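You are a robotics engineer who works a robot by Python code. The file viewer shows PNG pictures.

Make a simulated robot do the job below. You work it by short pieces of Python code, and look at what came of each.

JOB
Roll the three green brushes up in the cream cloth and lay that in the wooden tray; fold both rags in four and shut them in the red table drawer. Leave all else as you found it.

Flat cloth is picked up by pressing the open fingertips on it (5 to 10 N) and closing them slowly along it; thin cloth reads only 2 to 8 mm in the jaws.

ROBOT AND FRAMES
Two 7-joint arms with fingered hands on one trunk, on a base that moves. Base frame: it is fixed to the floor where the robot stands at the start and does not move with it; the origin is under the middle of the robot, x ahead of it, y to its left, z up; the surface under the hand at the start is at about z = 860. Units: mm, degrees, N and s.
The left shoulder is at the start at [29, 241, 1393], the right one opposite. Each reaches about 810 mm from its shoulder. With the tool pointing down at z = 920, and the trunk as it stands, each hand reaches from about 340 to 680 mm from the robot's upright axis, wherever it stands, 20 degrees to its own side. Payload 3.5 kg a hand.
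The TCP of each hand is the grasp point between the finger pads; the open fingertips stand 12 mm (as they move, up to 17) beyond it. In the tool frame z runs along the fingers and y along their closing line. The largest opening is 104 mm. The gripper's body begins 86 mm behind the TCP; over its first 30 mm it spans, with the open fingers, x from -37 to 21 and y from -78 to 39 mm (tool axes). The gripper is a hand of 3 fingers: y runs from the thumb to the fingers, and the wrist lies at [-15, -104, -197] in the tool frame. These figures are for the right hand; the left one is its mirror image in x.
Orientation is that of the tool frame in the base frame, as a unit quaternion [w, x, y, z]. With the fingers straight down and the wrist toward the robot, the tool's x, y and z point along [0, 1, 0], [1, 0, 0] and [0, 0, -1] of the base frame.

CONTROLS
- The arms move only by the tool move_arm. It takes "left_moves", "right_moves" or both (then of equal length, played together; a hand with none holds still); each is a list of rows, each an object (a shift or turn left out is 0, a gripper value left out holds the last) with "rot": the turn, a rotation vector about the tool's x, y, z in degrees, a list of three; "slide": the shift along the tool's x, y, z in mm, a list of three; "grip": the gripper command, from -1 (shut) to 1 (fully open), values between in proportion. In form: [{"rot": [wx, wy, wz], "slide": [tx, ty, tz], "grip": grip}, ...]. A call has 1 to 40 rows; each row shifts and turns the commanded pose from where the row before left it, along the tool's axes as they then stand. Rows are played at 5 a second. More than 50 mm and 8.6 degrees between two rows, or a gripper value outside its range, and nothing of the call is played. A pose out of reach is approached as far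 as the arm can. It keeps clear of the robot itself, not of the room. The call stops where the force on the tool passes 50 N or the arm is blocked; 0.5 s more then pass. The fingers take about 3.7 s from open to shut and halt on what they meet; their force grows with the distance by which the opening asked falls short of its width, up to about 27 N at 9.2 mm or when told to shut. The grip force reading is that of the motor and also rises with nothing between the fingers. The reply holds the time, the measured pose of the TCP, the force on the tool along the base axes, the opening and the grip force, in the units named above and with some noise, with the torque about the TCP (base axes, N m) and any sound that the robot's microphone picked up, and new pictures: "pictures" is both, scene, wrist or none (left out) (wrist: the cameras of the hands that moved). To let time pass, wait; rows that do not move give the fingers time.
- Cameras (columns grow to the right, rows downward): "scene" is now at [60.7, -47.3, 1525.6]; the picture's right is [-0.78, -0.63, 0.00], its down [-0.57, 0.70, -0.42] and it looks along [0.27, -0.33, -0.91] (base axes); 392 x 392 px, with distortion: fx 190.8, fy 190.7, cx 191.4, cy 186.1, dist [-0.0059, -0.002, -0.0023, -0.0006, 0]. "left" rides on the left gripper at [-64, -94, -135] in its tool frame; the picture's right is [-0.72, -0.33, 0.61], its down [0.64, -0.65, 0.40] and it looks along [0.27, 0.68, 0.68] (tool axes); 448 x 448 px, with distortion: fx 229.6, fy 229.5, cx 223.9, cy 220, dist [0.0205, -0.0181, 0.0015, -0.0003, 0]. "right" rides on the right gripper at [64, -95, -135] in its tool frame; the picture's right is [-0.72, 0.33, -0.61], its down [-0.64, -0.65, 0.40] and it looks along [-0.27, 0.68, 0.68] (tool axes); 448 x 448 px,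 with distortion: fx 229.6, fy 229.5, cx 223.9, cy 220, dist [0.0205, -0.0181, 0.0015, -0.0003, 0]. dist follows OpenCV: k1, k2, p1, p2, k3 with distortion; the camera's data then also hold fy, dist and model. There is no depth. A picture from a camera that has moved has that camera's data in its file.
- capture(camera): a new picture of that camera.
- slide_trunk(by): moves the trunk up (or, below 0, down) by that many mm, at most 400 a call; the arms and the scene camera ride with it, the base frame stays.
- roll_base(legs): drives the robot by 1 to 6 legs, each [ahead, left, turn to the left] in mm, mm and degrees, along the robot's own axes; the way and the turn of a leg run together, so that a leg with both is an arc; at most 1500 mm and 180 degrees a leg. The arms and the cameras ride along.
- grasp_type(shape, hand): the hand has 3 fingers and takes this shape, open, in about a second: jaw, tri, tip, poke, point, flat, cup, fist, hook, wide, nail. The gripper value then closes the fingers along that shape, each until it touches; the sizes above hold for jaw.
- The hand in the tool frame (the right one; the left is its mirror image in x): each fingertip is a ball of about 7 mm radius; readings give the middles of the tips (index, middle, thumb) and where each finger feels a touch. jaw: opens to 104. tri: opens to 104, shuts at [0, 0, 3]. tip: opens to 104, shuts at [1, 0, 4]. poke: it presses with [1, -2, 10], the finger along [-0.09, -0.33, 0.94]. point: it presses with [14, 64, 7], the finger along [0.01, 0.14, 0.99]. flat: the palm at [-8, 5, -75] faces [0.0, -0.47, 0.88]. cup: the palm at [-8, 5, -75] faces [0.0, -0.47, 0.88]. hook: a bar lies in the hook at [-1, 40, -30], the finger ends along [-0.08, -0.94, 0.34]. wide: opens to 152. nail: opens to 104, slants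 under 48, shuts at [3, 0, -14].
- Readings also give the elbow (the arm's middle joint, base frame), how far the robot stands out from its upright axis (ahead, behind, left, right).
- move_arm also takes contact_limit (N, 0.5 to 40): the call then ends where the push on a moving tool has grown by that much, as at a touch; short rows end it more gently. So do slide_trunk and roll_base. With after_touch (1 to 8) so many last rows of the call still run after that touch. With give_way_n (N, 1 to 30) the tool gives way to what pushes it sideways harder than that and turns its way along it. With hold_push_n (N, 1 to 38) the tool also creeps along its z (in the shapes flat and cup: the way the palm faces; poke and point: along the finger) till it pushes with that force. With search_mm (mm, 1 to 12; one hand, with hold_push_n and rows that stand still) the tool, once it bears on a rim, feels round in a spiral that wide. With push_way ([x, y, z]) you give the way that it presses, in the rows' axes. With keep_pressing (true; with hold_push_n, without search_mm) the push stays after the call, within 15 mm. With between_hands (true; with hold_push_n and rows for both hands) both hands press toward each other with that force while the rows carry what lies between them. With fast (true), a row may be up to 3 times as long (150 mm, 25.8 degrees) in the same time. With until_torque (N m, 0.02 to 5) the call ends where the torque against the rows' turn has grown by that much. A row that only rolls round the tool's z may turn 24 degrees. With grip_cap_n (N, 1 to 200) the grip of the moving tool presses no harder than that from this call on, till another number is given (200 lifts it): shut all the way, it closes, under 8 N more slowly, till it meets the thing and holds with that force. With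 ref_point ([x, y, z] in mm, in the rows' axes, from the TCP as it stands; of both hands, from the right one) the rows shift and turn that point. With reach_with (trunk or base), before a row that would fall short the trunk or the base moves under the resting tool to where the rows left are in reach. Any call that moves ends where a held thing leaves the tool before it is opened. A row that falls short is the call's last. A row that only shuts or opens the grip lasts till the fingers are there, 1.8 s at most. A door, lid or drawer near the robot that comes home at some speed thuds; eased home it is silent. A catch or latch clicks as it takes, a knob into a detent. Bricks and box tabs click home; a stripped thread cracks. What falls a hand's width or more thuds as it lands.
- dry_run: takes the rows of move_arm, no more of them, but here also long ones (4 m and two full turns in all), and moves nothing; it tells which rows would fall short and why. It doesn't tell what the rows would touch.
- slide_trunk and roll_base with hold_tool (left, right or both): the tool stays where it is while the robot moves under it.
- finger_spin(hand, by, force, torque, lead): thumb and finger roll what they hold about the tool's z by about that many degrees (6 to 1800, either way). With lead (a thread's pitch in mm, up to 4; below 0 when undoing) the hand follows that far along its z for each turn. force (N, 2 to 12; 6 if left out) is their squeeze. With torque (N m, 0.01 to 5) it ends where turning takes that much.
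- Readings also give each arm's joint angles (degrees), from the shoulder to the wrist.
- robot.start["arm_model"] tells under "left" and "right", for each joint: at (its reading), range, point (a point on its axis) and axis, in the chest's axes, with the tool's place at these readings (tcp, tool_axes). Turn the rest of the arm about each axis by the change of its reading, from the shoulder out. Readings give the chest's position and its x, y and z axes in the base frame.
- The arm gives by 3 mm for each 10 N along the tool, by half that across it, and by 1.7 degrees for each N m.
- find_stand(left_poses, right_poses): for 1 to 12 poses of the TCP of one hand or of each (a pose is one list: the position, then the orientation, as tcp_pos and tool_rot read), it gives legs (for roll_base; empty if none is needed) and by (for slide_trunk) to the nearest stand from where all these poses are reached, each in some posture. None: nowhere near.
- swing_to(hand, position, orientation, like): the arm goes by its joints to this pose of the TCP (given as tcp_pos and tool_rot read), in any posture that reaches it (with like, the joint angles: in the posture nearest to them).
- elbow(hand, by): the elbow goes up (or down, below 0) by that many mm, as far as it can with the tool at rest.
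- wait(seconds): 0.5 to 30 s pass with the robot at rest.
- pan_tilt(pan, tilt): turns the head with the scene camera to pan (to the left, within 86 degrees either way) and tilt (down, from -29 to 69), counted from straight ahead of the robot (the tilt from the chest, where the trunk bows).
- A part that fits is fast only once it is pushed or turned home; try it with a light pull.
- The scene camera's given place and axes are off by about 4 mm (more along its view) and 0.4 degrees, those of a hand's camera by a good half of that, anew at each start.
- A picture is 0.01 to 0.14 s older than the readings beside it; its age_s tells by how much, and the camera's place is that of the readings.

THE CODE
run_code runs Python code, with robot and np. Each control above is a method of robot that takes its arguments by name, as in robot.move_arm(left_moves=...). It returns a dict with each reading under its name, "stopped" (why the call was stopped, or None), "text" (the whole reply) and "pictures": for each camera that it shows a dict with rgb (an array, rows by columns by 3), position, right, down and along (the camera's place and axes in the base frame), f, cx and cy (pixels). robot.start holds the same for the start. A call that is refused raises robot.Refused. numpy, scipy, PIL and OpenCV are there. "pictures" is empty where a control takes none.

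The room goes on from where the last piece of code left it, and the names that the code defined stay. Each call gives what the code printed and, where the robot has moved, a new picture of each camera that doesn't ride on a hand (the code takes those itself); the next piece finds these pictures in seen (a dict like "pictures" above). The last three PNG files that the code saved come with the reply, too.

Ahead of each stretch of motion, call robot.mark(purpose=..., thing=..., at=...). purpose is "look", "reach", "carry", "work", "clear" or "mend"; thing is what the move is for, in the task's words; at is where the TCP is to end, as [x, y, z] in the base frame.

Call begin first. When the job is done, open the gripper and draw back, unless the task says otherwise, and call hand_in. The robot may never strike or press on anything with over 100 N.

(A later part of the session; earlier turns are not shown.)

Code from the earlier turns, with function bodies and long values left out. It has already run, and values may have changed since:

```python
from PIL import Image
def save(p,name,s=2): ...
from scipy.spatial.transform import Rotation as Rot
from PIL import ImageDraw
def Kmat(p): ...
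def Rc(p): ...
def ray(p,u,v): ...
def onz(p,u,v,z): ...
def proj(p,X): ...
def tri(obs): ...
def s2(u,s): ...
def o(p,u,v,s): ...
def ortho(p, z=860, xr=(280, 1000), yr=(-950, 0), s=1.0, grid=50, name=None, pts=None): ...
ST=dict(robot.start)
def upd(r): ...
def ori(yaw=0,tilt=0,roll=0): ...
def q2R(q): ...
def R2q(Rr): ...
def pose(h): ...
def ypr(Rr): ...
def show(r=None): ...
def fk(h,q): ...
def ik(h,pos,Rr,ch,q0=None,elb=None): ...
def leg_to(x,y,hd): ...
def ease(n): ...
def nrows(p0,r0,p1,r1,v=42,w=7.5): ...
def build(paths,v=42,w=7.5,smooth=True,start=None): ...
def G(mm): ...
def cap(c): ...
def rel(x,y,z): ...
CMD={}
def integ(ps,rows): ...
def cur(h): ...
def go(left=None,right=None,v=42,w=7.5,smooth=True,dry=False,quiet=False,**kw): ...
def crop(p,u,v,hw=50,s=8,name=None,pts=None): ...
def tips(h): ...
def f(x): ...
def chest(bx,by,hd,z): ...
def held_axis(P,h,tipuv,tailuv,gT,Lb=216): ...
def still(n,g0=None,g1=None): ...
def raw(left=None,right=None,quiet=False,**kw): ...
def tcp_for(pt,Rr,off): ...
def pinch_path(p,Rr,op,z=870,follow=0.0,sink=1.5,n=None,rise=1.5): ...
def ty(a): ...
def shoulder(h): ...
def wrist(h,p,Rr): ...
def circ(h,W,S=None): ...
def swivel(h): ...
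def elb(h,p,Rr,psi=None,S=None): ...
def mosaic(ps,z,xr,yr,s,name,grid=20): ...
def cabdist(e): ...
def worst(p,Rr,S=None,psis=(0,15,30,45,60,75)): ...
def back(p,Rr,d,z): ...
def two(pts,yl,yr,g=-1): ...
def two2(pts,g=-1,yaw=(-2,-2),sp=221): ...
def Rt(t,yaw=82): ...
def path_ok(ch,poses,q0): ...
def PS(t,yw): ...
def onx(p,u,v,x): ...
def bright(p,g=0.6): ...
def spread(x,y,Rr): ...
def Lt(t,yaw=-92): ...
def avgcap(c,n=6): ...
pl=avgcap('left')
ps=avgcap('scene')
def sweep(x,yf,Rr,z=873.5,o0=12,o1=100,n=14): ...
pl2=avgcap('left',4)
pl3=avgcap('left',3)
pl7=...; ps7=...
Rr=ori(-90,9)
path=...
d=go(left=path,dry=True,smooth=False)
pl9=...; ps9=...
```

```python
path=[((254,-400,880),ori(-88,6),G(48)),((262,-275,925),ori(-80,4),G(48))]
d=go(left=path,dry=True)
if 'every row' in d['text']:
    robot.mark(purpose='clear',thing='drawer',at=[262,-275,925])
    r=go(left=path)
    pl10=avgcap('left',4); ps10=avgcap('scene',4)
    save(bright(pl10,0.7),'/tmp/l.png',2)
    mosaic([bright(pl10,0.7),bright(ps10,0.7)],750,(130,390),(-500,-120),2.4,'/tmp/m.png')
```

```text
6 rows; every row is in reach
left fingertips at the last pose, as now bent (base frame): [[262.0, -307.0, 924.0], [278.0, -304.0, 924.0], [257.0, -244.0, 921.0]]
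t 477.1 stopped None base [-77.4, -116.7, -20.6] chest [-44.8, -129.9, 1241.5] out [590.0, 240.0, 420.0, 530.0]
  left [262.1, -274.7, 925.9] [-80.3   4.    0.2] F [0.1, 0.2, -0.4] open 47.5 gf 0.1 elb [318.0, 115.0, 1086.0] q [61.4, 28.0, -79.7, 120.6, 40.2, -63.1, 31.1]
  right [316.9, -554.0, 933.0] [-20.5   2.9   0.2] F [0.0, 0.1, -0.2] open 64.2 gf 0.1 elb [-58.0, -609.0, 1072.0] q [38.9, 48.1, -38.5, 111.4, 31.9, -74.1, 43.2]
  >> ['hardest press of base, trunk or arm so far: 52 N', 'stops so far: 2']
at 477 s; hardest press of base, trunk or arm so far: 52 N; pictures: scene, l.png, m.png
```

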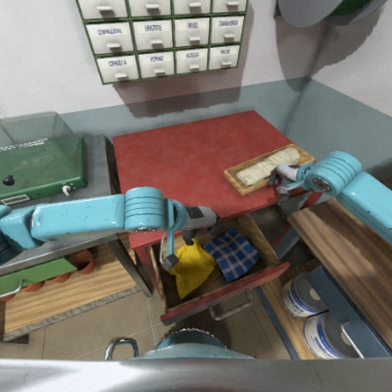

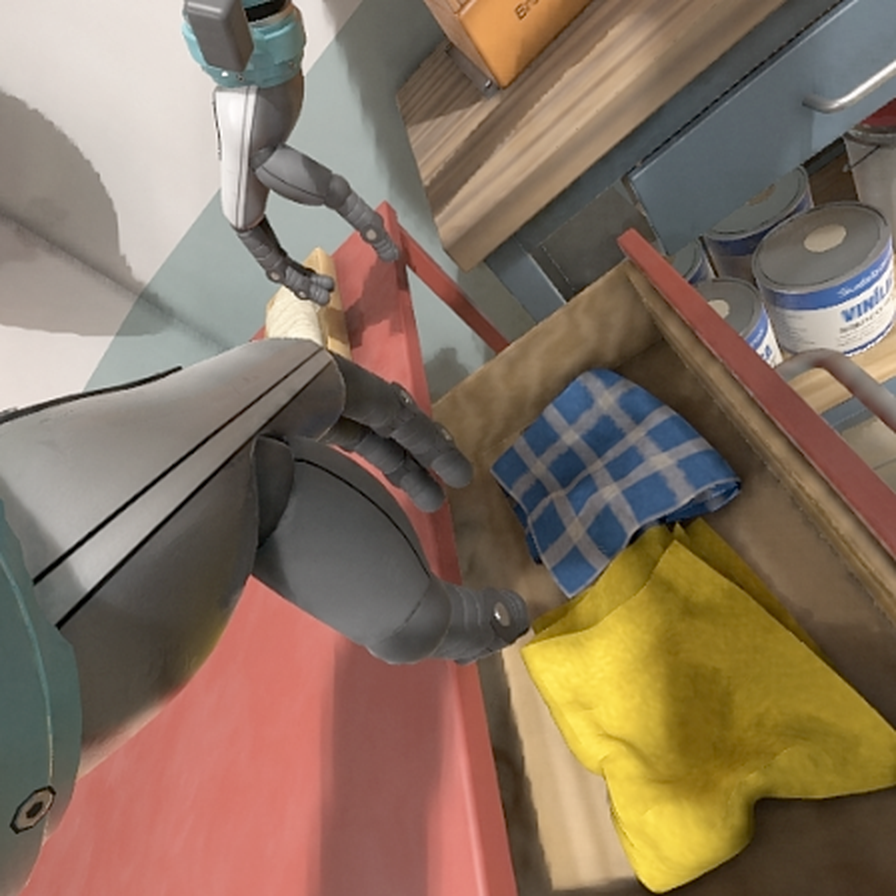

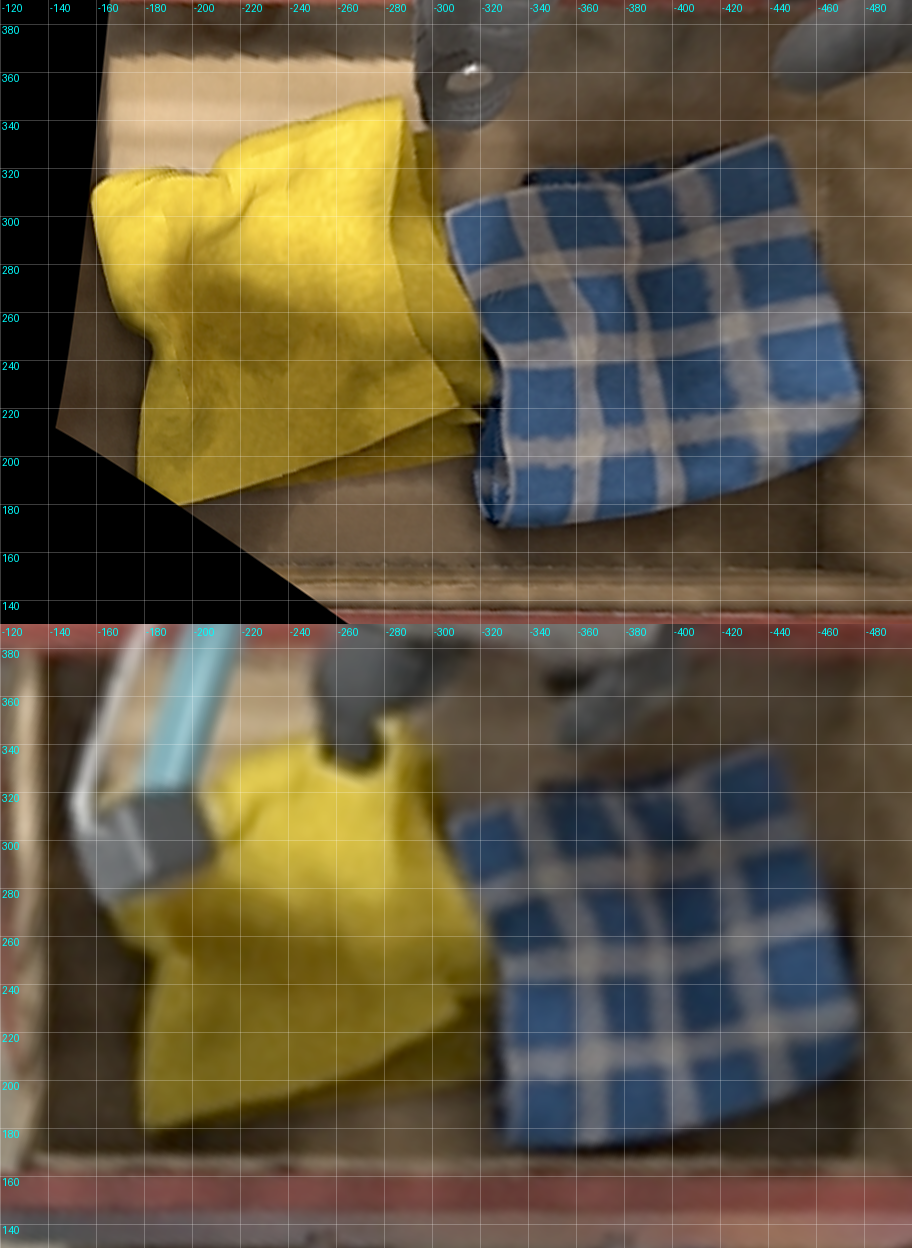

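```python
ob=[('Y centre corner',(328,445),(162,259)),('Y dimple',(300,388),(178,254)),('Y notch',(377,399),(175,275)),('Y far corner',(261,325),(192.5,238)),('Y top free corner',(338,270),(213,267))]
for k,a,b in ob: print(k,tri([(pl10,*a),(ps9,*b)]))
crop(bright(pl10,0.8),345,350,hw=100,s=5,name='/tmp/l.png')
ims=[]
for z in (745,760,775):
    ims.append([ortho(bright(p,0.7),z=z,xr=(160,370),yr=(-340,-130),s=2,grid=20) for p in (pl10,ps9,pl7)])
W=ims[0][0].width
m=Image.new('RGB',(3*W,3*W))
for i in range(3):
    for j in range(3): m.paste(ims[i][j],(j*W,i*W))
m.save('/tmp/m.png')
```

```text
Y centre corner (array([ 308.6, -159.5,  757.9]), [3.2, 3.2])
Y dimple (array([ 256.6, -200.6,  887.4]), [4.3, 4.3])
Y notch (array([ 238.1, -183.9,  789.6]), [0.1, 0.1])
Y far corner (array([ 346.5, -283.3,  755.3]), [1.9, 1.9])
Y top free corner (array([ 219.7, -301.4,  777.1]), [3.5, 3.5])
at 477 s; hardest press of base, trunk or arm so far: 52 N; pictures: l.png, m.png
```

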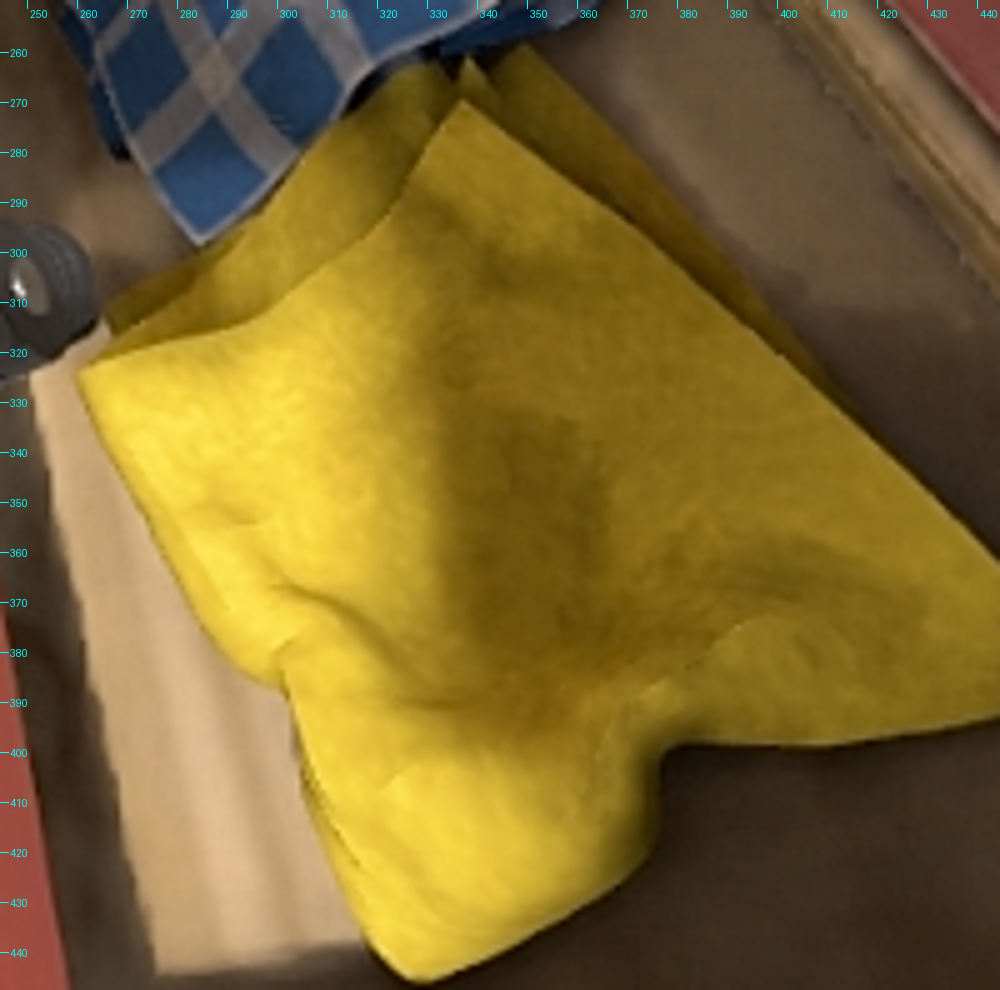

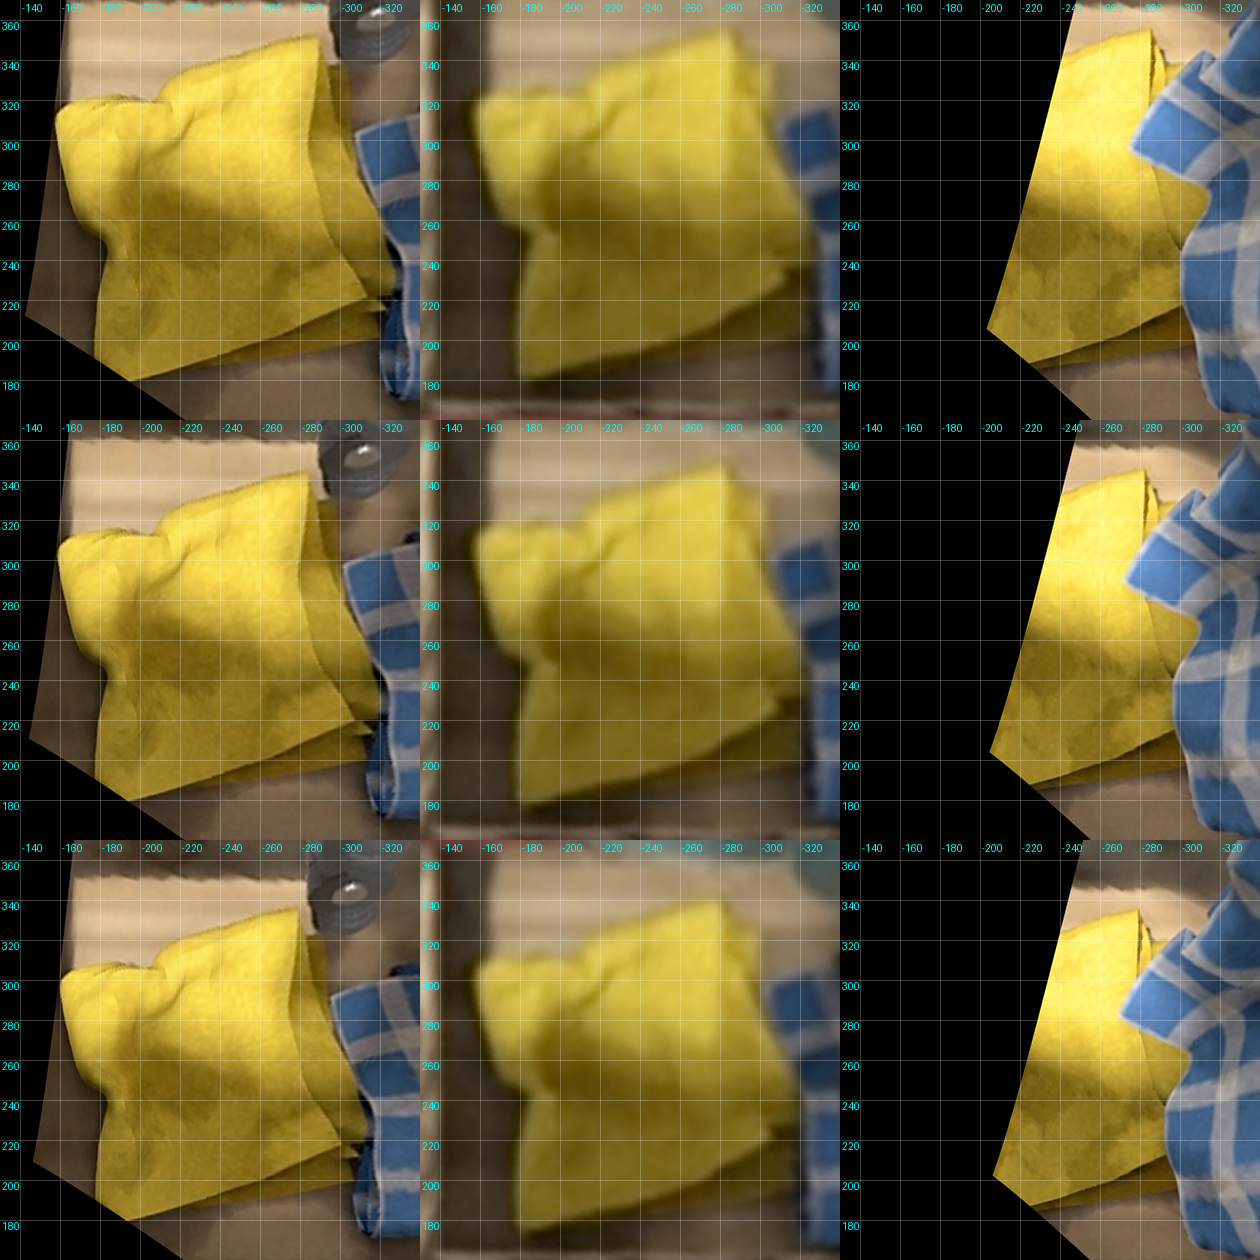

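```python
from scipy.ndimage import gaussian_filter
xr=(170,360); yr=(-330,-150)
def og(p,z):
    im=np.array(ortho(p,z=z,xr=xr,yr=yr,s=1,grid=0)).astype(float)
    m=(im[...,0]>2.2*im[...,2]+8)&(im[...,1]>0.68*im[...,0])
    g=np.log(im[...,:2].mean(2)+5); mm=m.astype(float)
    h=(gaussian_filter(g*mm,1.0)/(gaussian_filter(mm,1.0)+1e-6)-gaussian_filter(g*mm,5)/(gaussian_filter(mm,5)+1e-6))*mm
    return h,mm
zs=np.arange(735,810,2.0); sc=[]
for z in zs:
    a,ma=og(pl10,z); s=0; ws=0
    for p in (pl2,pl3,pl7,pl9,pl):
        b,mb=og(p,z); k=ma*mb
        n=gaussian_filter(a*b*k,9)/np.sqrt(gaussian_filter(a*a*k,9)*gaussian_filter(b*b*k,9)+1e-12); wv=gaussian_filter(k,9)
        s=s+n*wv; ws=ws+wv
    sc.append(s/(ws+0.3))
sc=np.array(sc); Z=zs[sc.argmax(0)]; C=sc.max(0)
print('     ',*['%5d'%(yr[1]-j) for j in range(10,180,15)])
for i in range(10,190,15): print('%5d'%(xr[1]-i),*[('%5d'%Z[i,j] if C[i,j]>0.35 else '    .') for j in range(10,180,15)])
```

```text
-160  -175  -190  -205  -220  -235  -250  -265  -280  -295  -310  -325
  350     .     .     .     .     .     .     .     .     .     .     .     .
  335     .     .     .     .     .     .   763   767   771     .     .     .
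  320     .     .   769   769     .     .   761   765     .     .     .     .
  305   749   735   771     .     .   753   751   759   761   761     .     .
  290   737   737   767     .     .   749   747   757   757   761     .     .
  275     .   767   765     .   745   745   743   745   745   745     .     .
  260     .     .     .     .   745   743   743   743   745   745   741     .
  245     .     .     .     .   741   741   743   741   743   745   745   745
  230     .     .     .     .   741   741   739   739   741   755   749   747
  215     .     .     .     .     .     .     .     .     .   757   759   749
  200     .     .     .     .   751   745     .     .     .   757     .     .
  185     .     .     .     .   751   745     .     .     .     .     .     .
at 477 s; hardest press of base, trunk or arm so far: 52 N; pictures: none, as the robot has not moved
```

```python
qR=ST['right_joint angles']
for cz in (1242,1340,1393):
    ch=chest(-77.4,-116.6,-20.6,cz); print('chest',cz); q=qR
    for p,Rr in [((200,-470,960),ori(-5,5)),((95,-400,880),ori(5,10)),((92,-390,806),ori(5,14)),((200,-380,804),ori(5,26)),((320,-370,802),ori(5,38))]:
        e,q,el,wr=ik('right',np.array(p,float),Rr,ch,q0=q); print('  ',p,e,q,el,wr,round(cabdist(el)))
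# drawer front position from the still pictures
ortho(bright(ps10,0.7),z=833,xr=(60,380),yr=(-540,-90),s=2.2,grid=20,name='/tmp/o.png')
```

```text
chest 1242
   (200, -470, 960) 7.3 [ 42.  73. -55. 141.  35. -63.  56.] [-136. -652. 1159.] [  85. -481. 1147.] 118
   (95, -400, 880) 34.1 [  52.   80. -113.  141.  -34.  -42.   95.] [-167. -652. 1177.] [ -40. -456. 1022.] 118
   (92, -390, 806) 0.0 [  42.   68. -114.  134.  -44.  -56.   99.] [-138. -639. 1123.] [ -55. -418.  972.] 131
   (200, -380, 804) 0.0 [  45.   56. -107.  121.  -47.  -54.  106.] [ -85. -621. 1086.] [  22. -411.  936.] 149
   (320, -370, 802) 0.0 [  48.   41. -102.  100.  -56.  -50.  118.] [ -23. -583. 1054.] [ 118. -403.  893.] 187
chest 1340
   (200, -470, 960) 0.0 [ 14.  60. -44. 129.  19. -56.  49.] [-165. -610. 1179.] [  78. -475. 1147.] 160
   (95, -400, 880) 0.0 [-17.  59. -42. 129. -18. -37.  58.] [-250. -574. 1169.] [ -40. -427. 1056.] 196
   (92, -390, 806) 0.0 [-23.  44. -36. 110. -34. -21.  61.] [-271. -512. 1124.] [ -55. -418.  972.] 258
   (200, -380, 804) 0.0 [-13.  28. -31.  95. -41.  -8.  59.] [-220. -456. 1069.] [  22. -411.  936.] 314
   (320, -370, 802) 0.0 [  0.   5. -17.  69. -41.  14.  42.] [-121. -378. 1037.] [ 118. -403.  893.] 392
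chest 1393
   (200, -470, 960) 0.0 [ 11.  55. -46. 119.  13. -49.  47.] [-170. -590. 1208.] [  78. -475. 1147.] 180
   (95, -400, 880) 0.0 [-19.  49. -39. 116. -18. -28.  52.] [-261. -537. 1188.] [ -40. -427. 1056.] 233
   (92, -390, 806) 0.0 [-24.  33. -30.  96. -30.  -9.  49.] [-271. -462. 1145.] [ -55. -418.  972.] 308
   (200, -380, 804) 0.0 [-12.  17. -23.  78. -33.   5.  42.] [-203. -408. 1103.] [  22. -411.  936.] 362
   (320, -370, 802) 0.0 [  9.  -0. -12.  42. -29.  29.  24.] [ -71. -369. 1097.] [ 118. -403.  893.] 401
at 477 s; hardest press of base, trunk or arm so far: 52 N; pictures: o.png
```

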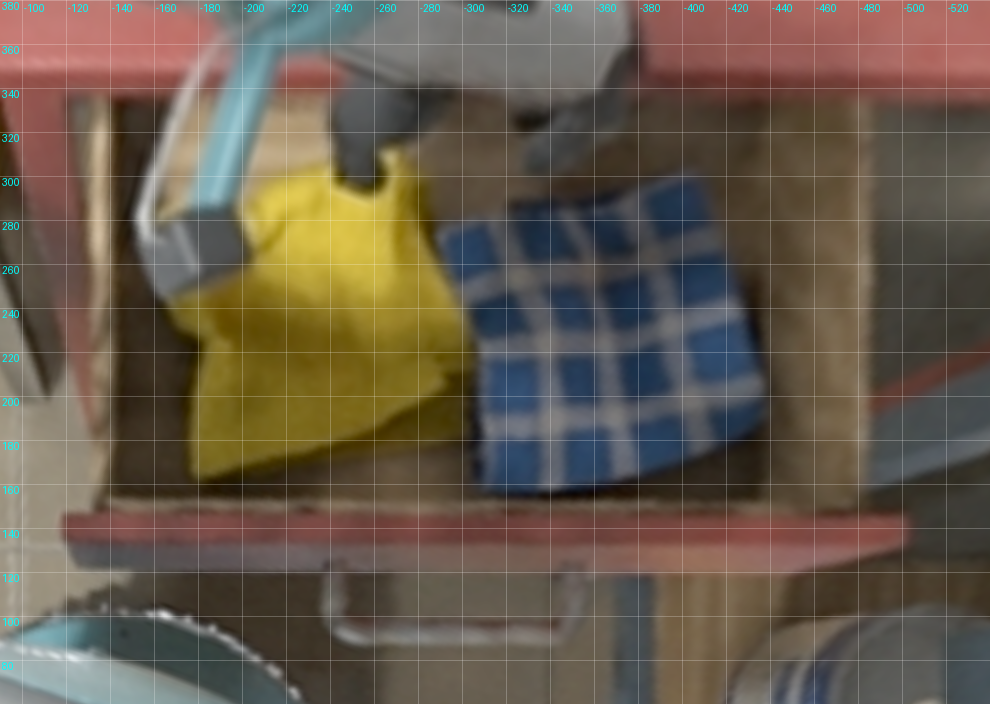

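```python
robot.mark(purpose='reach',thing='red table drawer (front)',at=[317,-554,1035])
r=upd(robot.slide_trunk(by=105)); CMD.clear(); show(r)
robot.mark(purpose='look',thing='room for the right elbow',at=ST['right_tcp_pos'])
r=upd(robot.pan_tilt(pan=-62,tilt=40))
pq=avgcap('scene',4)
im=Image.fromarray(bright(pq,0.8)['rgb']).resize((1176,1176),Image.LANCZOS); d=ImageDraw.Draw(im)
for (a,b),nm in zip(proj(pq,[[-270,-560,1150],[-270,-560,870],[-165,-610,1179],[-165,-610,870],[160,-770,870]]),['E1','E1f','E2','E2f','cab']):
    a,b=(a+.5)*3,(b+.5)*3; d.ellipse([a-5,b-5,a+5,b+5],outline=(255,0,255)); d.text((a+6,b),nm,fill=(255,0,255))
im.save('/tmp/s.png')
save(robot.start['pictures']['scene'],'/tmp/s0.png',3)
```

```text
t 478.9 stopped None base [-77.3, -116.6, -20.6] chest [-64.0, -122.7, 1347.0] out [590.0, 240.0, 410.0, 500.0]
  left [262.7, -275.0, 1029.8] [-80.3   3.8   0.2] F [-0.1, 0.5, -0.3] open 47.5 gf 0.0 elb [271.0, 114.0, 1152.0] q [47.4, 24.2, -66.2, 116.1, 40.9, -68.6, 17.9]
  right [317.6, -553.8, 1037.0] [-20.5   2.8   0.2] F [-0.1, -0.3, -0.4] open 64.2 gf 0.2 elb [-59.0, -571.0, 1147.0] q [32.2, 38.6, -28.4, 106.0, 28.2, -77.3, 32.8]
at 481 s; hardest press of base, trunk or arm so far: 52 N; pictures: scene, s.png, s0.png
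```

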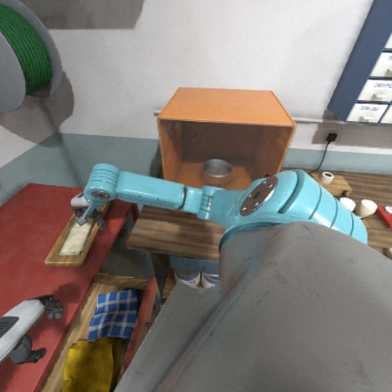

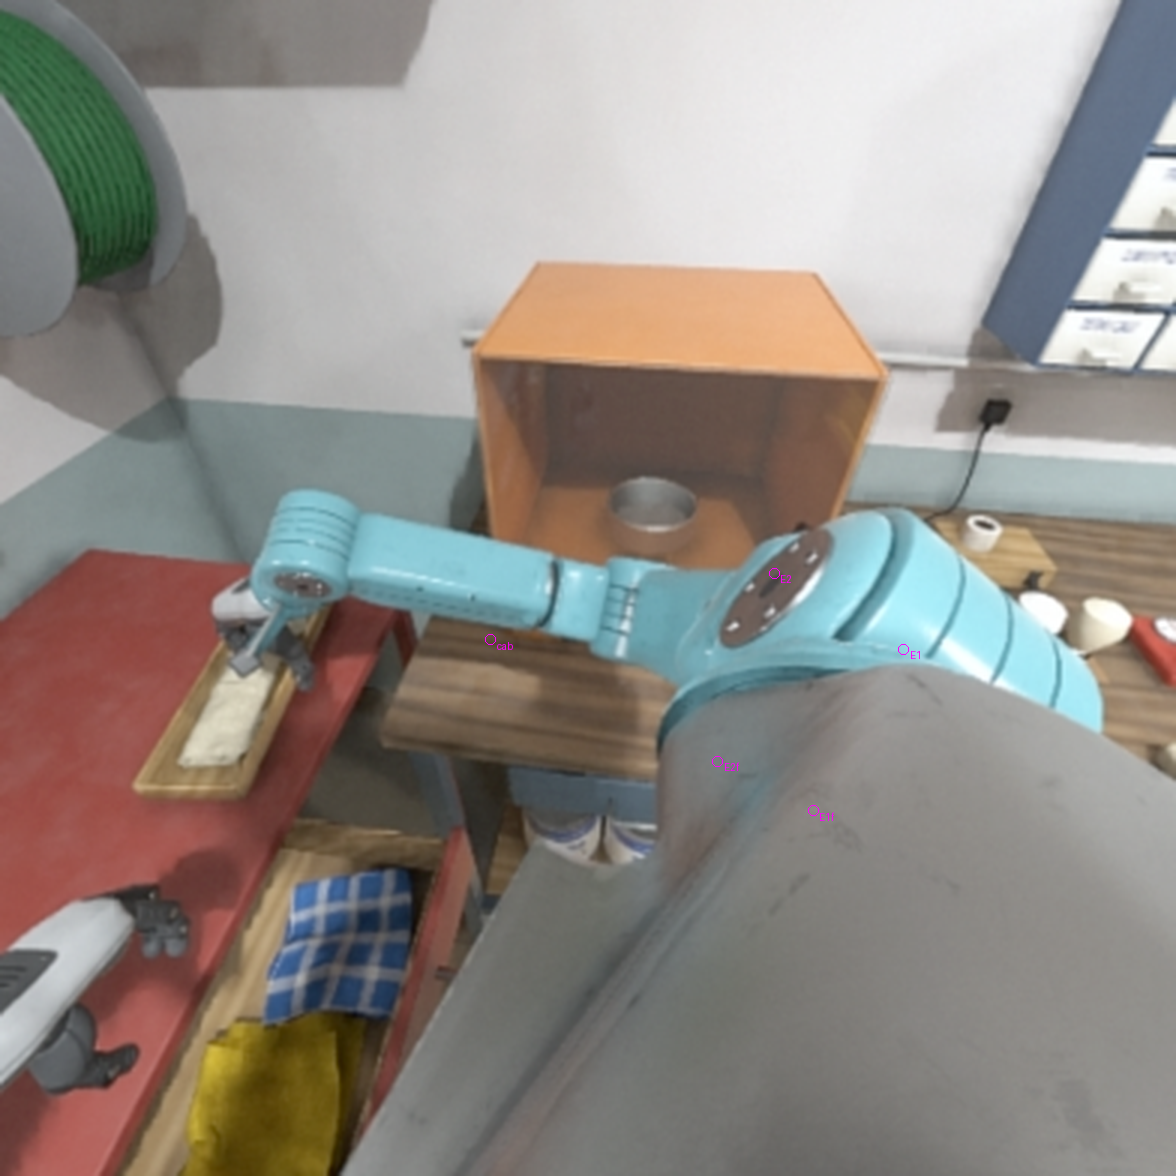

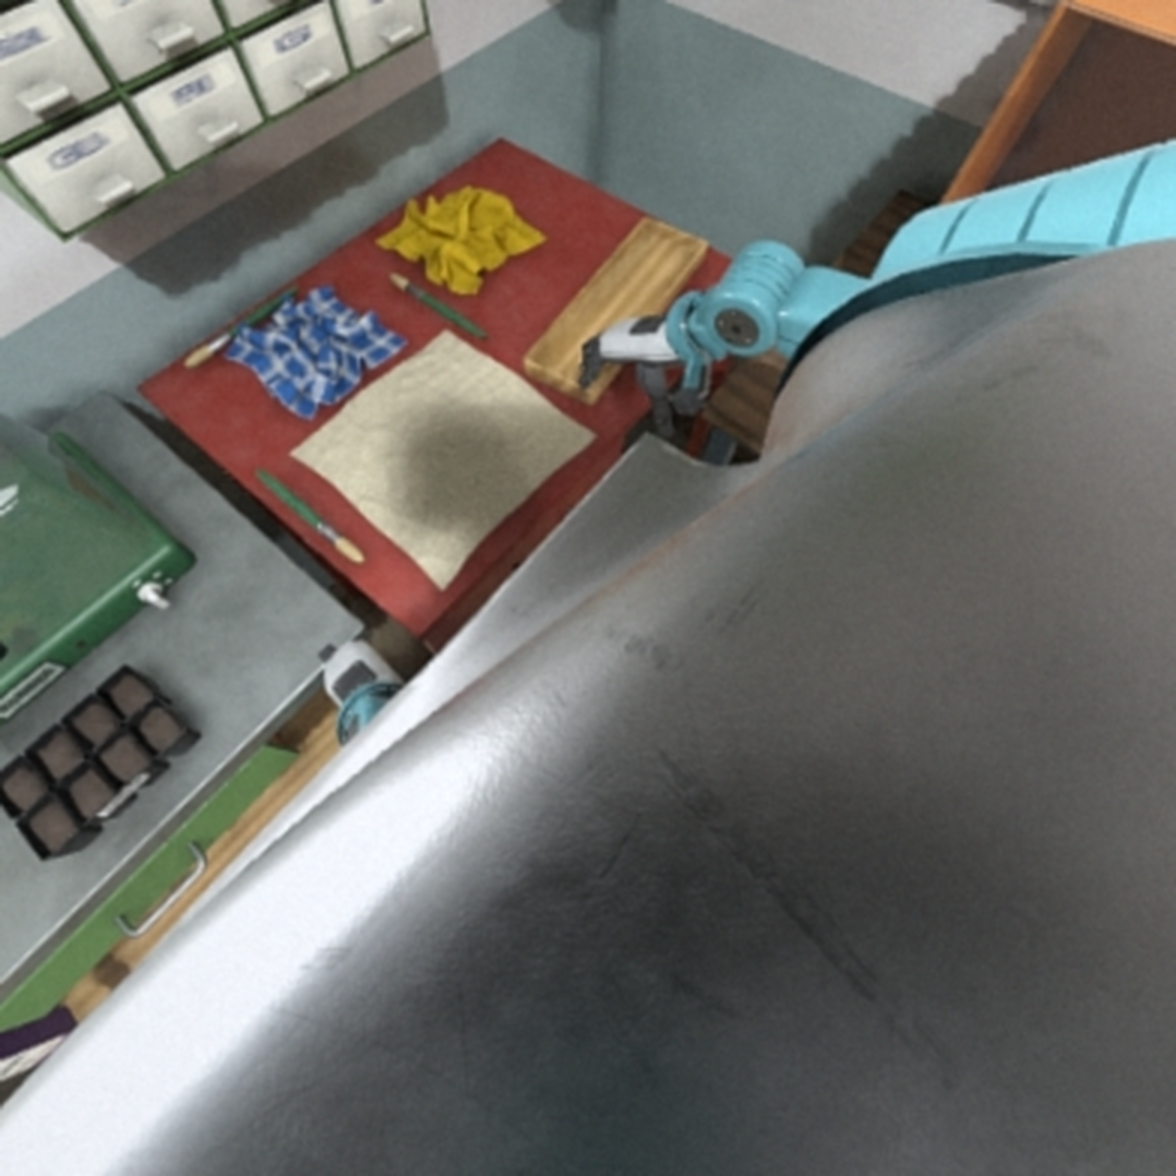

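```python
p0=robot.start['pictures']['scene']
print('cab top corner',tri([(p0,353.5,0.5),(pq,158.2,118)]))
# left front edge of the cabinet: rays from the start picture against the edge seen now
for (u,v) in [(353.5,0.5),(335,33),(315,66)]:
    best=min((tri([(p0,u,v),(pq,158.2+(163.5-158.2)*t,118+(178-118)*t)]) for t in np.linspace(0,1.3,131)),key=lambda r:r[1][0]); print(best)
for (u,v) in [(174.5,120.3),(196.5,133.5),(235.5,80.5),(215,72)]: print('tray start',onz(p0,u,v,888).round())
for (u,v) in [(45,261),(81,263)]: print('tray now',onz(pq,u,v,888).round())
Lp=[((300,-190,1035),ori(-62,6),G(48)),((330,-60,1035),ori(-40,8),G(48)),((335,-20,1030),ori(-32,8),G(48)),((335,-20,1030),ori(-32,8),G(48))]
Rp=[((210,-480,975),ori(-6,6),G(30)),((110,-410,905),ori(4,12),-1),((90,-395,850),ori(5,16),-1),((92,-392,808),ori(5,18),-1)]
d=go(left=Lp,right=Rp,dry=True)
d=go(right=Rp+[((200,-382,805),ori(5,28),-1),((322,-372,803),ori(5,40),-1)],dry=True)
```

```text
cab top corner (array([ 135.2, -775.9, 1295. ]), [0.6, 0.6])
(array([ 134.7, -773.8, 1294.9]), [0.3, 0.3])
(array([ 132.4, -760.7, 1229.8]), [0.1, 0.1])
(array([ 133.9, -758.5, 1138.7]), [0.2, 0.2])
tray start [ 505. -476.  888.]
tray start [ 385. -480.  888.]
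tray start [ 441. -861.  888.]
tray start [ 557. -848.  888.]
tray now [ 507. -481.  888.]
tray now [ 379. -491.  888.]
12 rows; every row is in reach
left fingertips at the last pose, as now bent (base frame): [[357.0, -42.0, 1031.0], [366.0, -27.0, 1031.0], [307.0, -4.0, 1023.0]]
right fingertips at the last pose, as now bent (base frame): [[129.0, -383.0, 817.0], [131.0, -399.0, 817.0], [55.0, -395.0, 793.0]]
19 rows; every row is in reach
right fingertips at the last pose, as now bent (base frame): [[354.0, -363.0, 825.0], [355.0, -380.0, 825.0], [293.0, -375.0, 775.0]]
at 481 s; hardest press of base, trunk or arm so far: 52 N; pictures: scene
```

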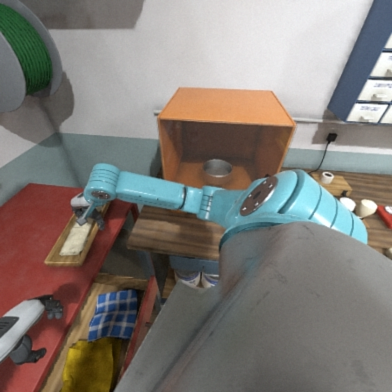

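```python
Lp=[((300,-190,1035),ori(-62,6),G(48)),((330,-70,1035),ori(-42,8),G(48)),((335,-25,1030),ori(-32,8),G(48)),((335,-20,1030),ori(-30,8),G(48))]
Rp=[((210,-470,975),ori(-4,6),-1),((90,-380,905),ori(10,10),-1),((60,-345,835),ori(14,12),-1,3),((58,-340,776),ori(14,12),-1,3)]
push=[((160,-335,775),ori(10,16),-1),((262,-330,775),ori(5,20),-1)]
d=go(left=Lp,right=Rp,dry=True); d2=go(right=Rp+push,dry=True)
ch=chest(-77.4,-116.6,-20.6,1347); q=ST['right_joint angles']
for w_ in Rp+push:
    e,q,el,wr=ik('right',np.array(w_[0],float),w_[1],ch,q0=q); print('  ',w_[0],e,q,el,wr,round(cabdist(el)))
```

```text
15 rows; every row is in reach
left fingertips at the last pose, as now bent (base frame): [[358.0, -41.0, 1031.0], [366.0, -26.0, 1031.0], [307.0, -5.0, 1023.0]]
right fingertips at the last pose, as now bent (base frame): [[94.0, -324.0, 781.0], [98.0, -341.0, 781.0], [20.0, -349.0, 765.0]]
21 rows; every row is in reach
right fingertips at the last pose, as now bent (base frame): [[299.0, -320.0, 785.0], [301.0, -337.0, 785.0], [226.0, -333.0, 759.0]]
   (210, -470, 975) 0.0 [  5.  51. -29. 128.  22. -60.  34.] [-176. -578. 1147.] [  85. -476. 1160.] 192
   (90, -380, 905) 0.0 [-28.  51. -28. 133.  -3. -36.  33.] [-281. -540. 1162.] [ -42. -419. 1081.] 230
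   (60, -345, 835) 0.0 [-32.  42. -31. 119. -13. -20.  29.] [-301. -492. 1139.] [ -75. -394. 1006.] 278
   (58, -340, 776) 0.0 [-29.  34. -32. 104. -16. -11.  28.] [-290. -463. 1114.] [ -77. -389.  947.] 307
   (160, -335, 775) 0.0 [-14.  26. -36.  95. -13. -15.  28.] [-224. -445. 1073.] [  10. -377.  936.] 325
   (262, -330, 775) 0.0 [ -2.  14. -34.  81. -15. -14.  28.] [-148. -407. 1048.] [  98. -360.  925.] 363
at 481 s; hardest press of base, trunk or arm so far: 52 N; pictures: scene
```

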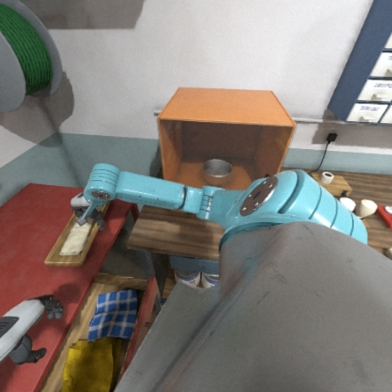

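```python
robot.mark(purpose='reach',thing='red table drawer (handle)',at=[58,-340,776])
r=upd(robot.pan_tilt(pan=-8,tilt=56))
r=go(left=Lp,right=Rp,grip_cap_n=12)
prA=avgcap('right',3); psA=avgcap('scene',3)
save(bright(prA,0.7),'/tmp/r.png',2); save(bright(psA,0.8),'/tmp/s.png',3); print(tips('right').round())
```

```text
t 485.7 stopped None base [-77.4, -116.6, -20.6] chest [-64.3, -122.6, 1346.9] out [420.0, 240.0, 580.0, 480.0]
  left [334.5, -20.3, 1030.6] [-29.8   8.    0. ] F [-0.1, 0.0, -0.1] open 47.5 gf 0.1 elb [183.0, 334.0, 1226.0] q [16.5, 68.7, -45.2, 143.9, 14.6, -66.8, 63.8]
  right [58.0, -339.6, 776.0] [13.9 11.9  0. ] F [0.4, -0.5, -0.1] open 0.0 gf 3.3 elb [-290.0, -464.0, 1113.0] q [-28.3, 34.6, -32.9, 103.8, -16.3, -12.0, 29.1]
  >> ['hardest press of base, trunk or arm so far: 52 N', 'stops so far: 2']
[[  61. -333.  773.]
 [  65. -348.  772.]
 [  53. -341.  771.]]
at 486 s; hardest press of base, trunk or arm so far: 52 N; pictures: scene, r.png, s.png
```

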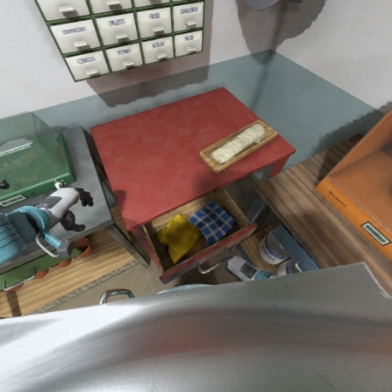

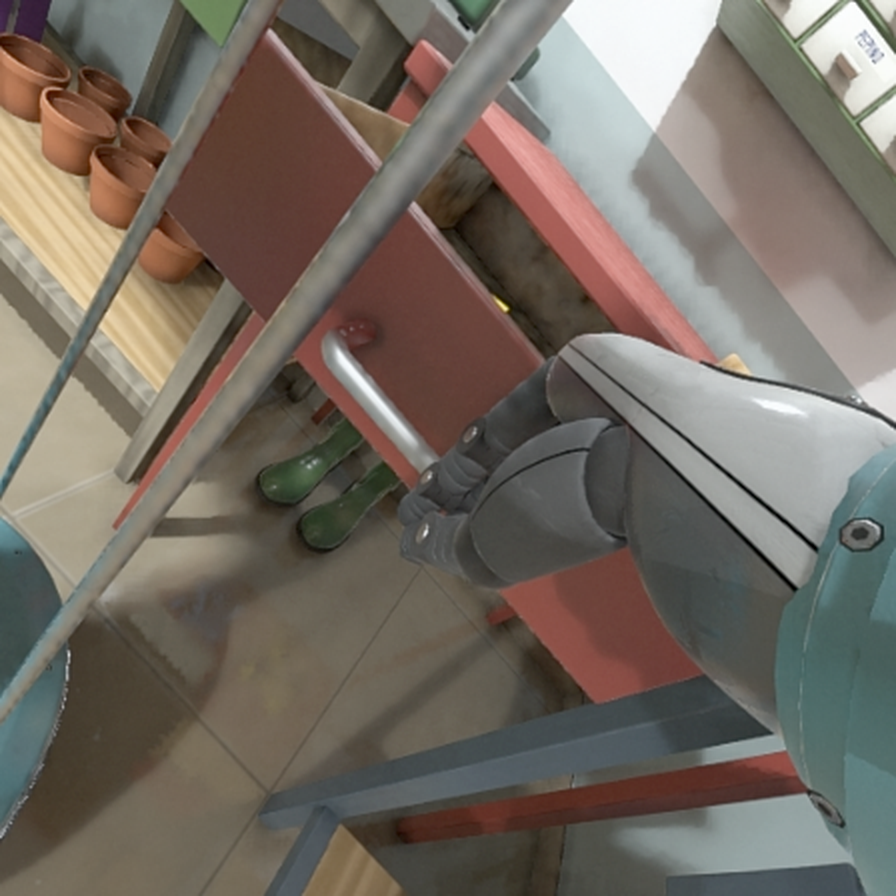

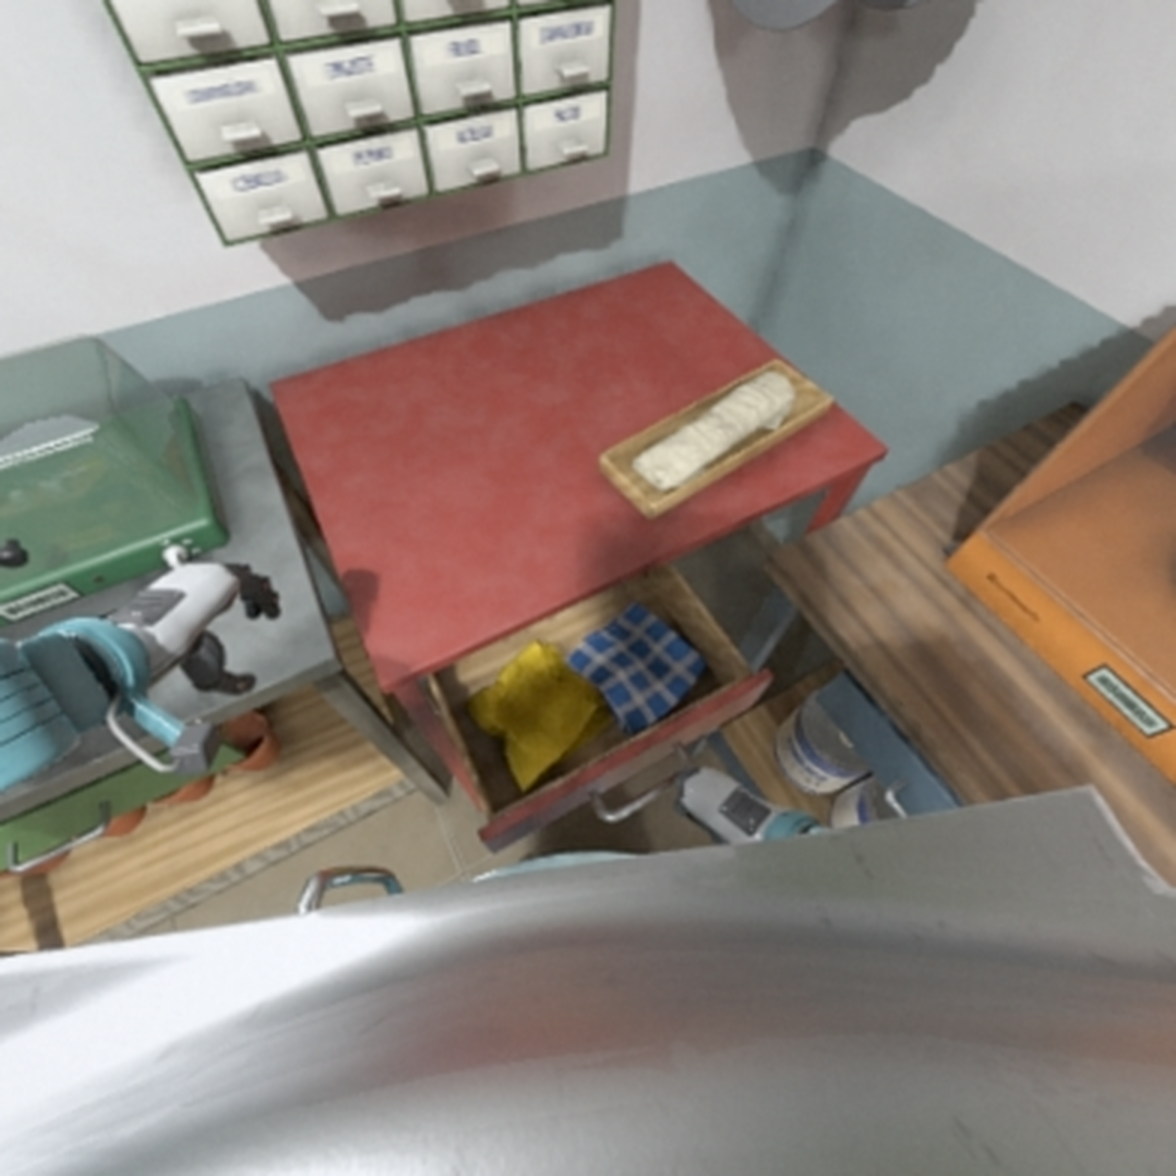

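```python
X,res=tri([(ps,362/3,1017/3),(psA,350/3,872/3)]); print('left loop',X,res)
Rb=Rot.from_euler('z',-20.6,degrees=True); B=np.array([-77.4,-116.6,0])
loc=Rb.inv().apply(X-B); print('in robot axes',loc.round())
Xm=Rb.apply(loc*[1,-1,1])+B; print('mirror',Xm.round(), proj(prA,[Xm]))
print('cam',prA['position'],Rb.inv().apply(np.array(prA['position'])-B).round())
crop(bright(ps,0.8),122,350,hw=35,s=10,name='/tmp/a.png'); crop(bright(psA,0.8),117,297,hw=35,s=10,name='/tmp/b.png')
```

```text
left loop [  69.  -116.1 1257.8] [14.1, 14.1]
in robot axes [ 137.   52. 1258.]
mirror [  32. -213. 1258.] [[-10000. -10000.]]
cam [ -74.1 -306.3  889. ] [  70. -176.  889.]
at 486 s; hardest press of base, trunk or arm so far: 52 N; pictures: a.png, b.png
```

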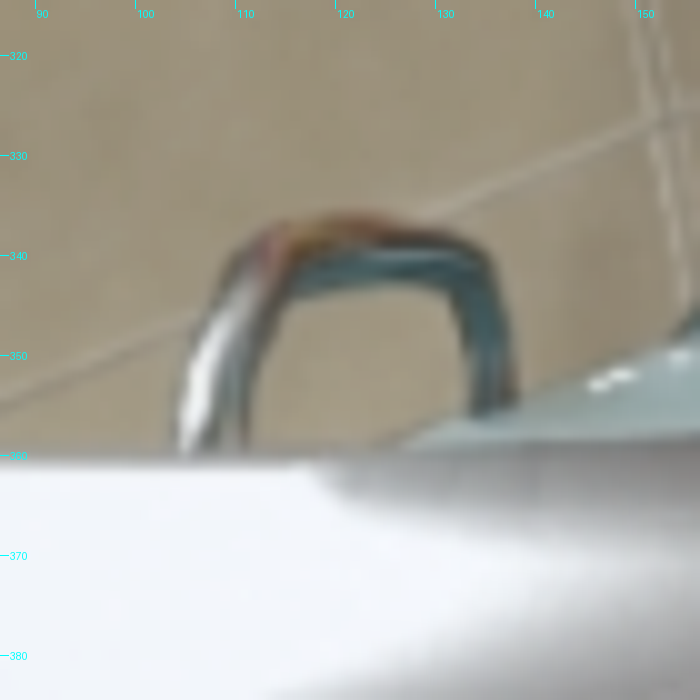

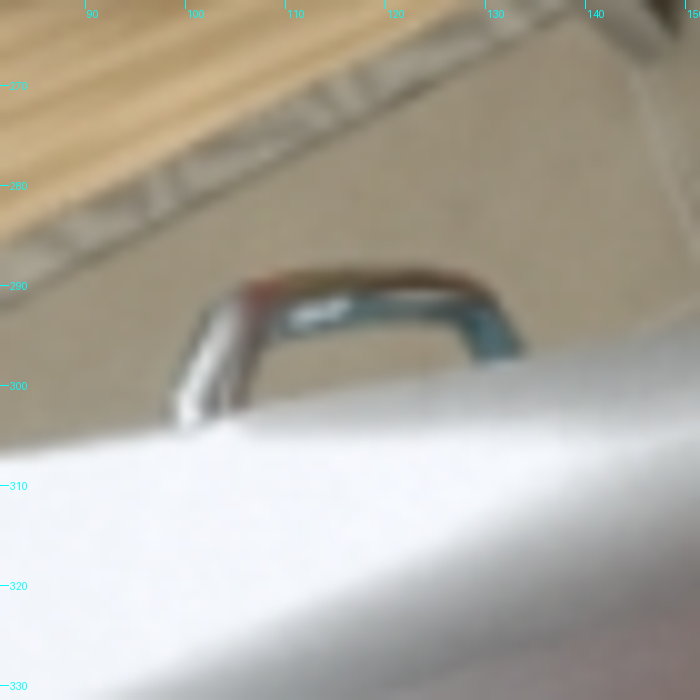

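```python
def ray_(p,u,v):
    return ray(p,u,v)
for nm,pts_ in [('thick',[(270,0),(205,85),(140,160),(60,265),(0,352)]),('thin',[(130,0),(90,75),(45,165),(0,250)])]:
    print(nm)
    for u,v in pts_:
        d_=ray(prA,u,v); print('   base',d_.round(2),'robot',Rb.inv().apply(d_).round(2),'az',round(np.degrees(np.arctan2(d_[1],d_[0]))),'el',round(np.degrees(np.arcsin(d_[2]))))
print('nadir px',proj(prA,[np.array(prA['position'])+[0,0,-1000]]))
# left rail seen from the head, in robot axes, for several heights
for z in (850,950,1050,1150):
    print(z,[Rb.inv().apply(onz(psA,u,v,z)-B).round().tolist() for u,v in [(102,298),(108,291),(128,291),(132,297)]])
save(prA,'/tmp/r.png',2)
```

```text
thick
   base [0.92 0.38 0.09] robot [0.73 0.68 0.09] az 22 el 5
   base [ 0.9   0.37 -0.23] robot [ 0.71  0.66 -0.23] az 22 el -13
   base [ 0.75  0.34 -0.57] robot [ 0.58  0.58 -0.57] az 24 el -35
   base [ 0.42  0.2  -0.89] robot [ 0.32  0.34 -0.89] az 26 el -62
   base [ 0.18  0.09 -0.98] robot [ 0.14  0.15 -0.98] az 26 el -78
thin
   base [ 0.74  0.64 -0.2 ] robot [ 0.47  0.86 -0.2 ] az 41 el -11
   base [ 0.67  0.6  -0.44] robot [ 0.42  0.8  -0.44] az 42 el -26
   base [ 0.51  0.48 -0.71] robot [ 0.31  0.63 -0.71] az 43 el -45
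   base [ 0.32  0.34 -0.89] robot [ 0.18  0.43 -0.89] az 46 el -62
nadir px [[-48.59361539 437.59848479]]
850 [[174.0, 241.0, 850.0], [190.0, 225.0, 850.0], [182.0, 167.0, 850.0], [164.0, 155.0, 850.0]]
950 [[162.0, 202.0, 950.0], [176.0, 188.0, 950.0], [169.0, 139.0, 950.0], [154.0, 129.0, 950.0]]
1050 [[151.0, 162.0, 1050.0], [162.0, 151.0, 1050.0], [156.0, 111.0, 1050.0], [144.0, 103.0, 1050.0]]
1150 [[139.0, 123.0, 1150.0], [148.0, 115.0, 1150.0], [143.0, 83.0, 1150.0], [134.0, 77.0, 1150.0]]
at 486 s; hardest press of base, trunk or arm so far: 52 N; pictures: r.png
```

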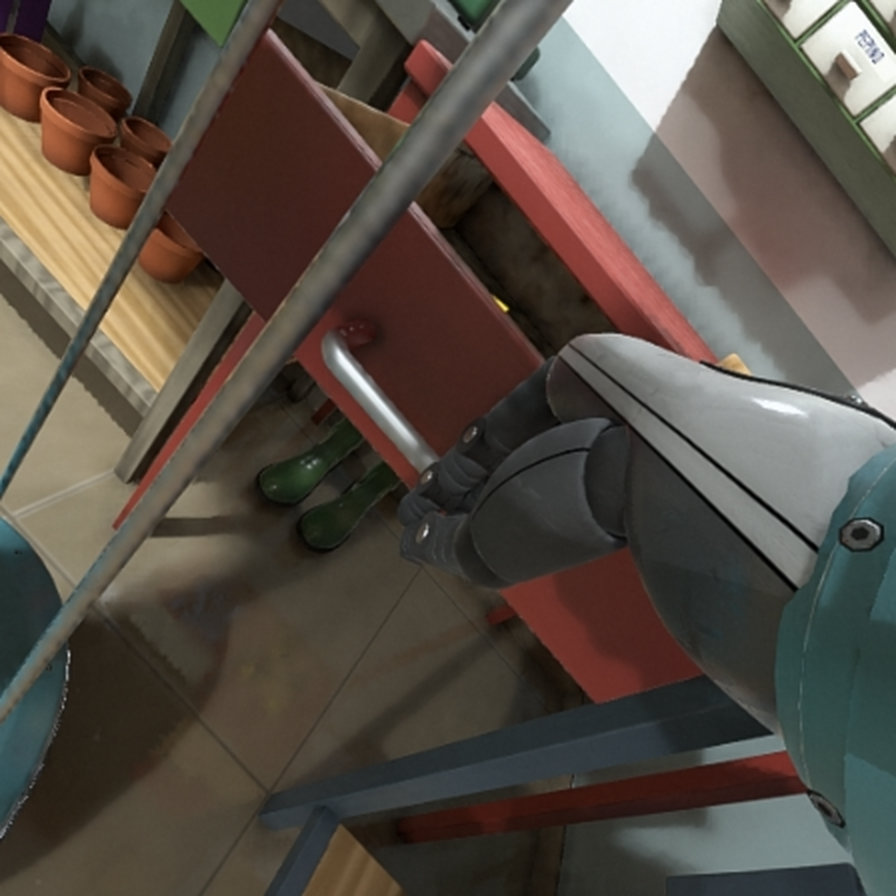

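```python
push=[((68,-338,775),ori(22,13),-1,2),((85,-337,775),ori(24,14),-1,3),((175,-335,775),ori(22,17),-1),((256,-330,775),ori(8,20),-1)]
d=go(right=push,dry=True,v=18)
if 'every row' in d['text']:
    robot.mark(purpose='work',thing='red table drawer: push it shut',at=[282,-330,775])
    r=go(right=push,v=18)
    prB=avgcap('right',3); psB=avgcap('scene',3)
    save(bright(prB,0.7),'/tmp/r.png',2); crop(bright(psB,0.8),195,215,hw=80,s=6,name='/tmp/s.png'); print(tips('right').round())
```

```text
16 rows; every row is in reach
right fingertips at the last pose, as now bent (base frame): [[260.0, -322.0, 773.0], [260.0, -340.0, 772.0], [251.0, -331.0, 771.0]]
t 489.5 stopped None base [-77.4, -116.6, -20.6] chest [-66.1, -122.7, 1346.9] out [420.0, 240.0, 580.0, 390.0]
  left [333.0, -20.3, 1030.7] [-29.8   8.    0. ] F [-0.1, 0.1, 0.1] open 47.5 gf 0.0 elb [183.0, 334.0, 1226.0] q [16.4, 68.7, -45.2, 143.8, 14.6, -66.7, 63.8]
  right [250.7, -332.6, 776.1] [ 8.2 19.9 -0.3] F [-14.3, -4.9, 6.9] open 1.7 gf 3.4 elb [-153.0, -427.0, 1053.0] q [-1.1, 17.9, -38.0, 82.3, -12.8, -13.3, 28.3]
  >> ['right_touch: [[2.7, 1.0, 4.5], [-9.7, -0.6, 2.8], -]', 'hardest press of base, trunk or arm so far: 52 N', 'stops so far: 2']
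[[ 248. -327.  774.]
 [ 249. -345.  775.]
 [ 241. -335.  770.]]
at 490 s; hardest press of base, trunk or arm so far: 52 N; pictures: scene, r.png, s.png
```

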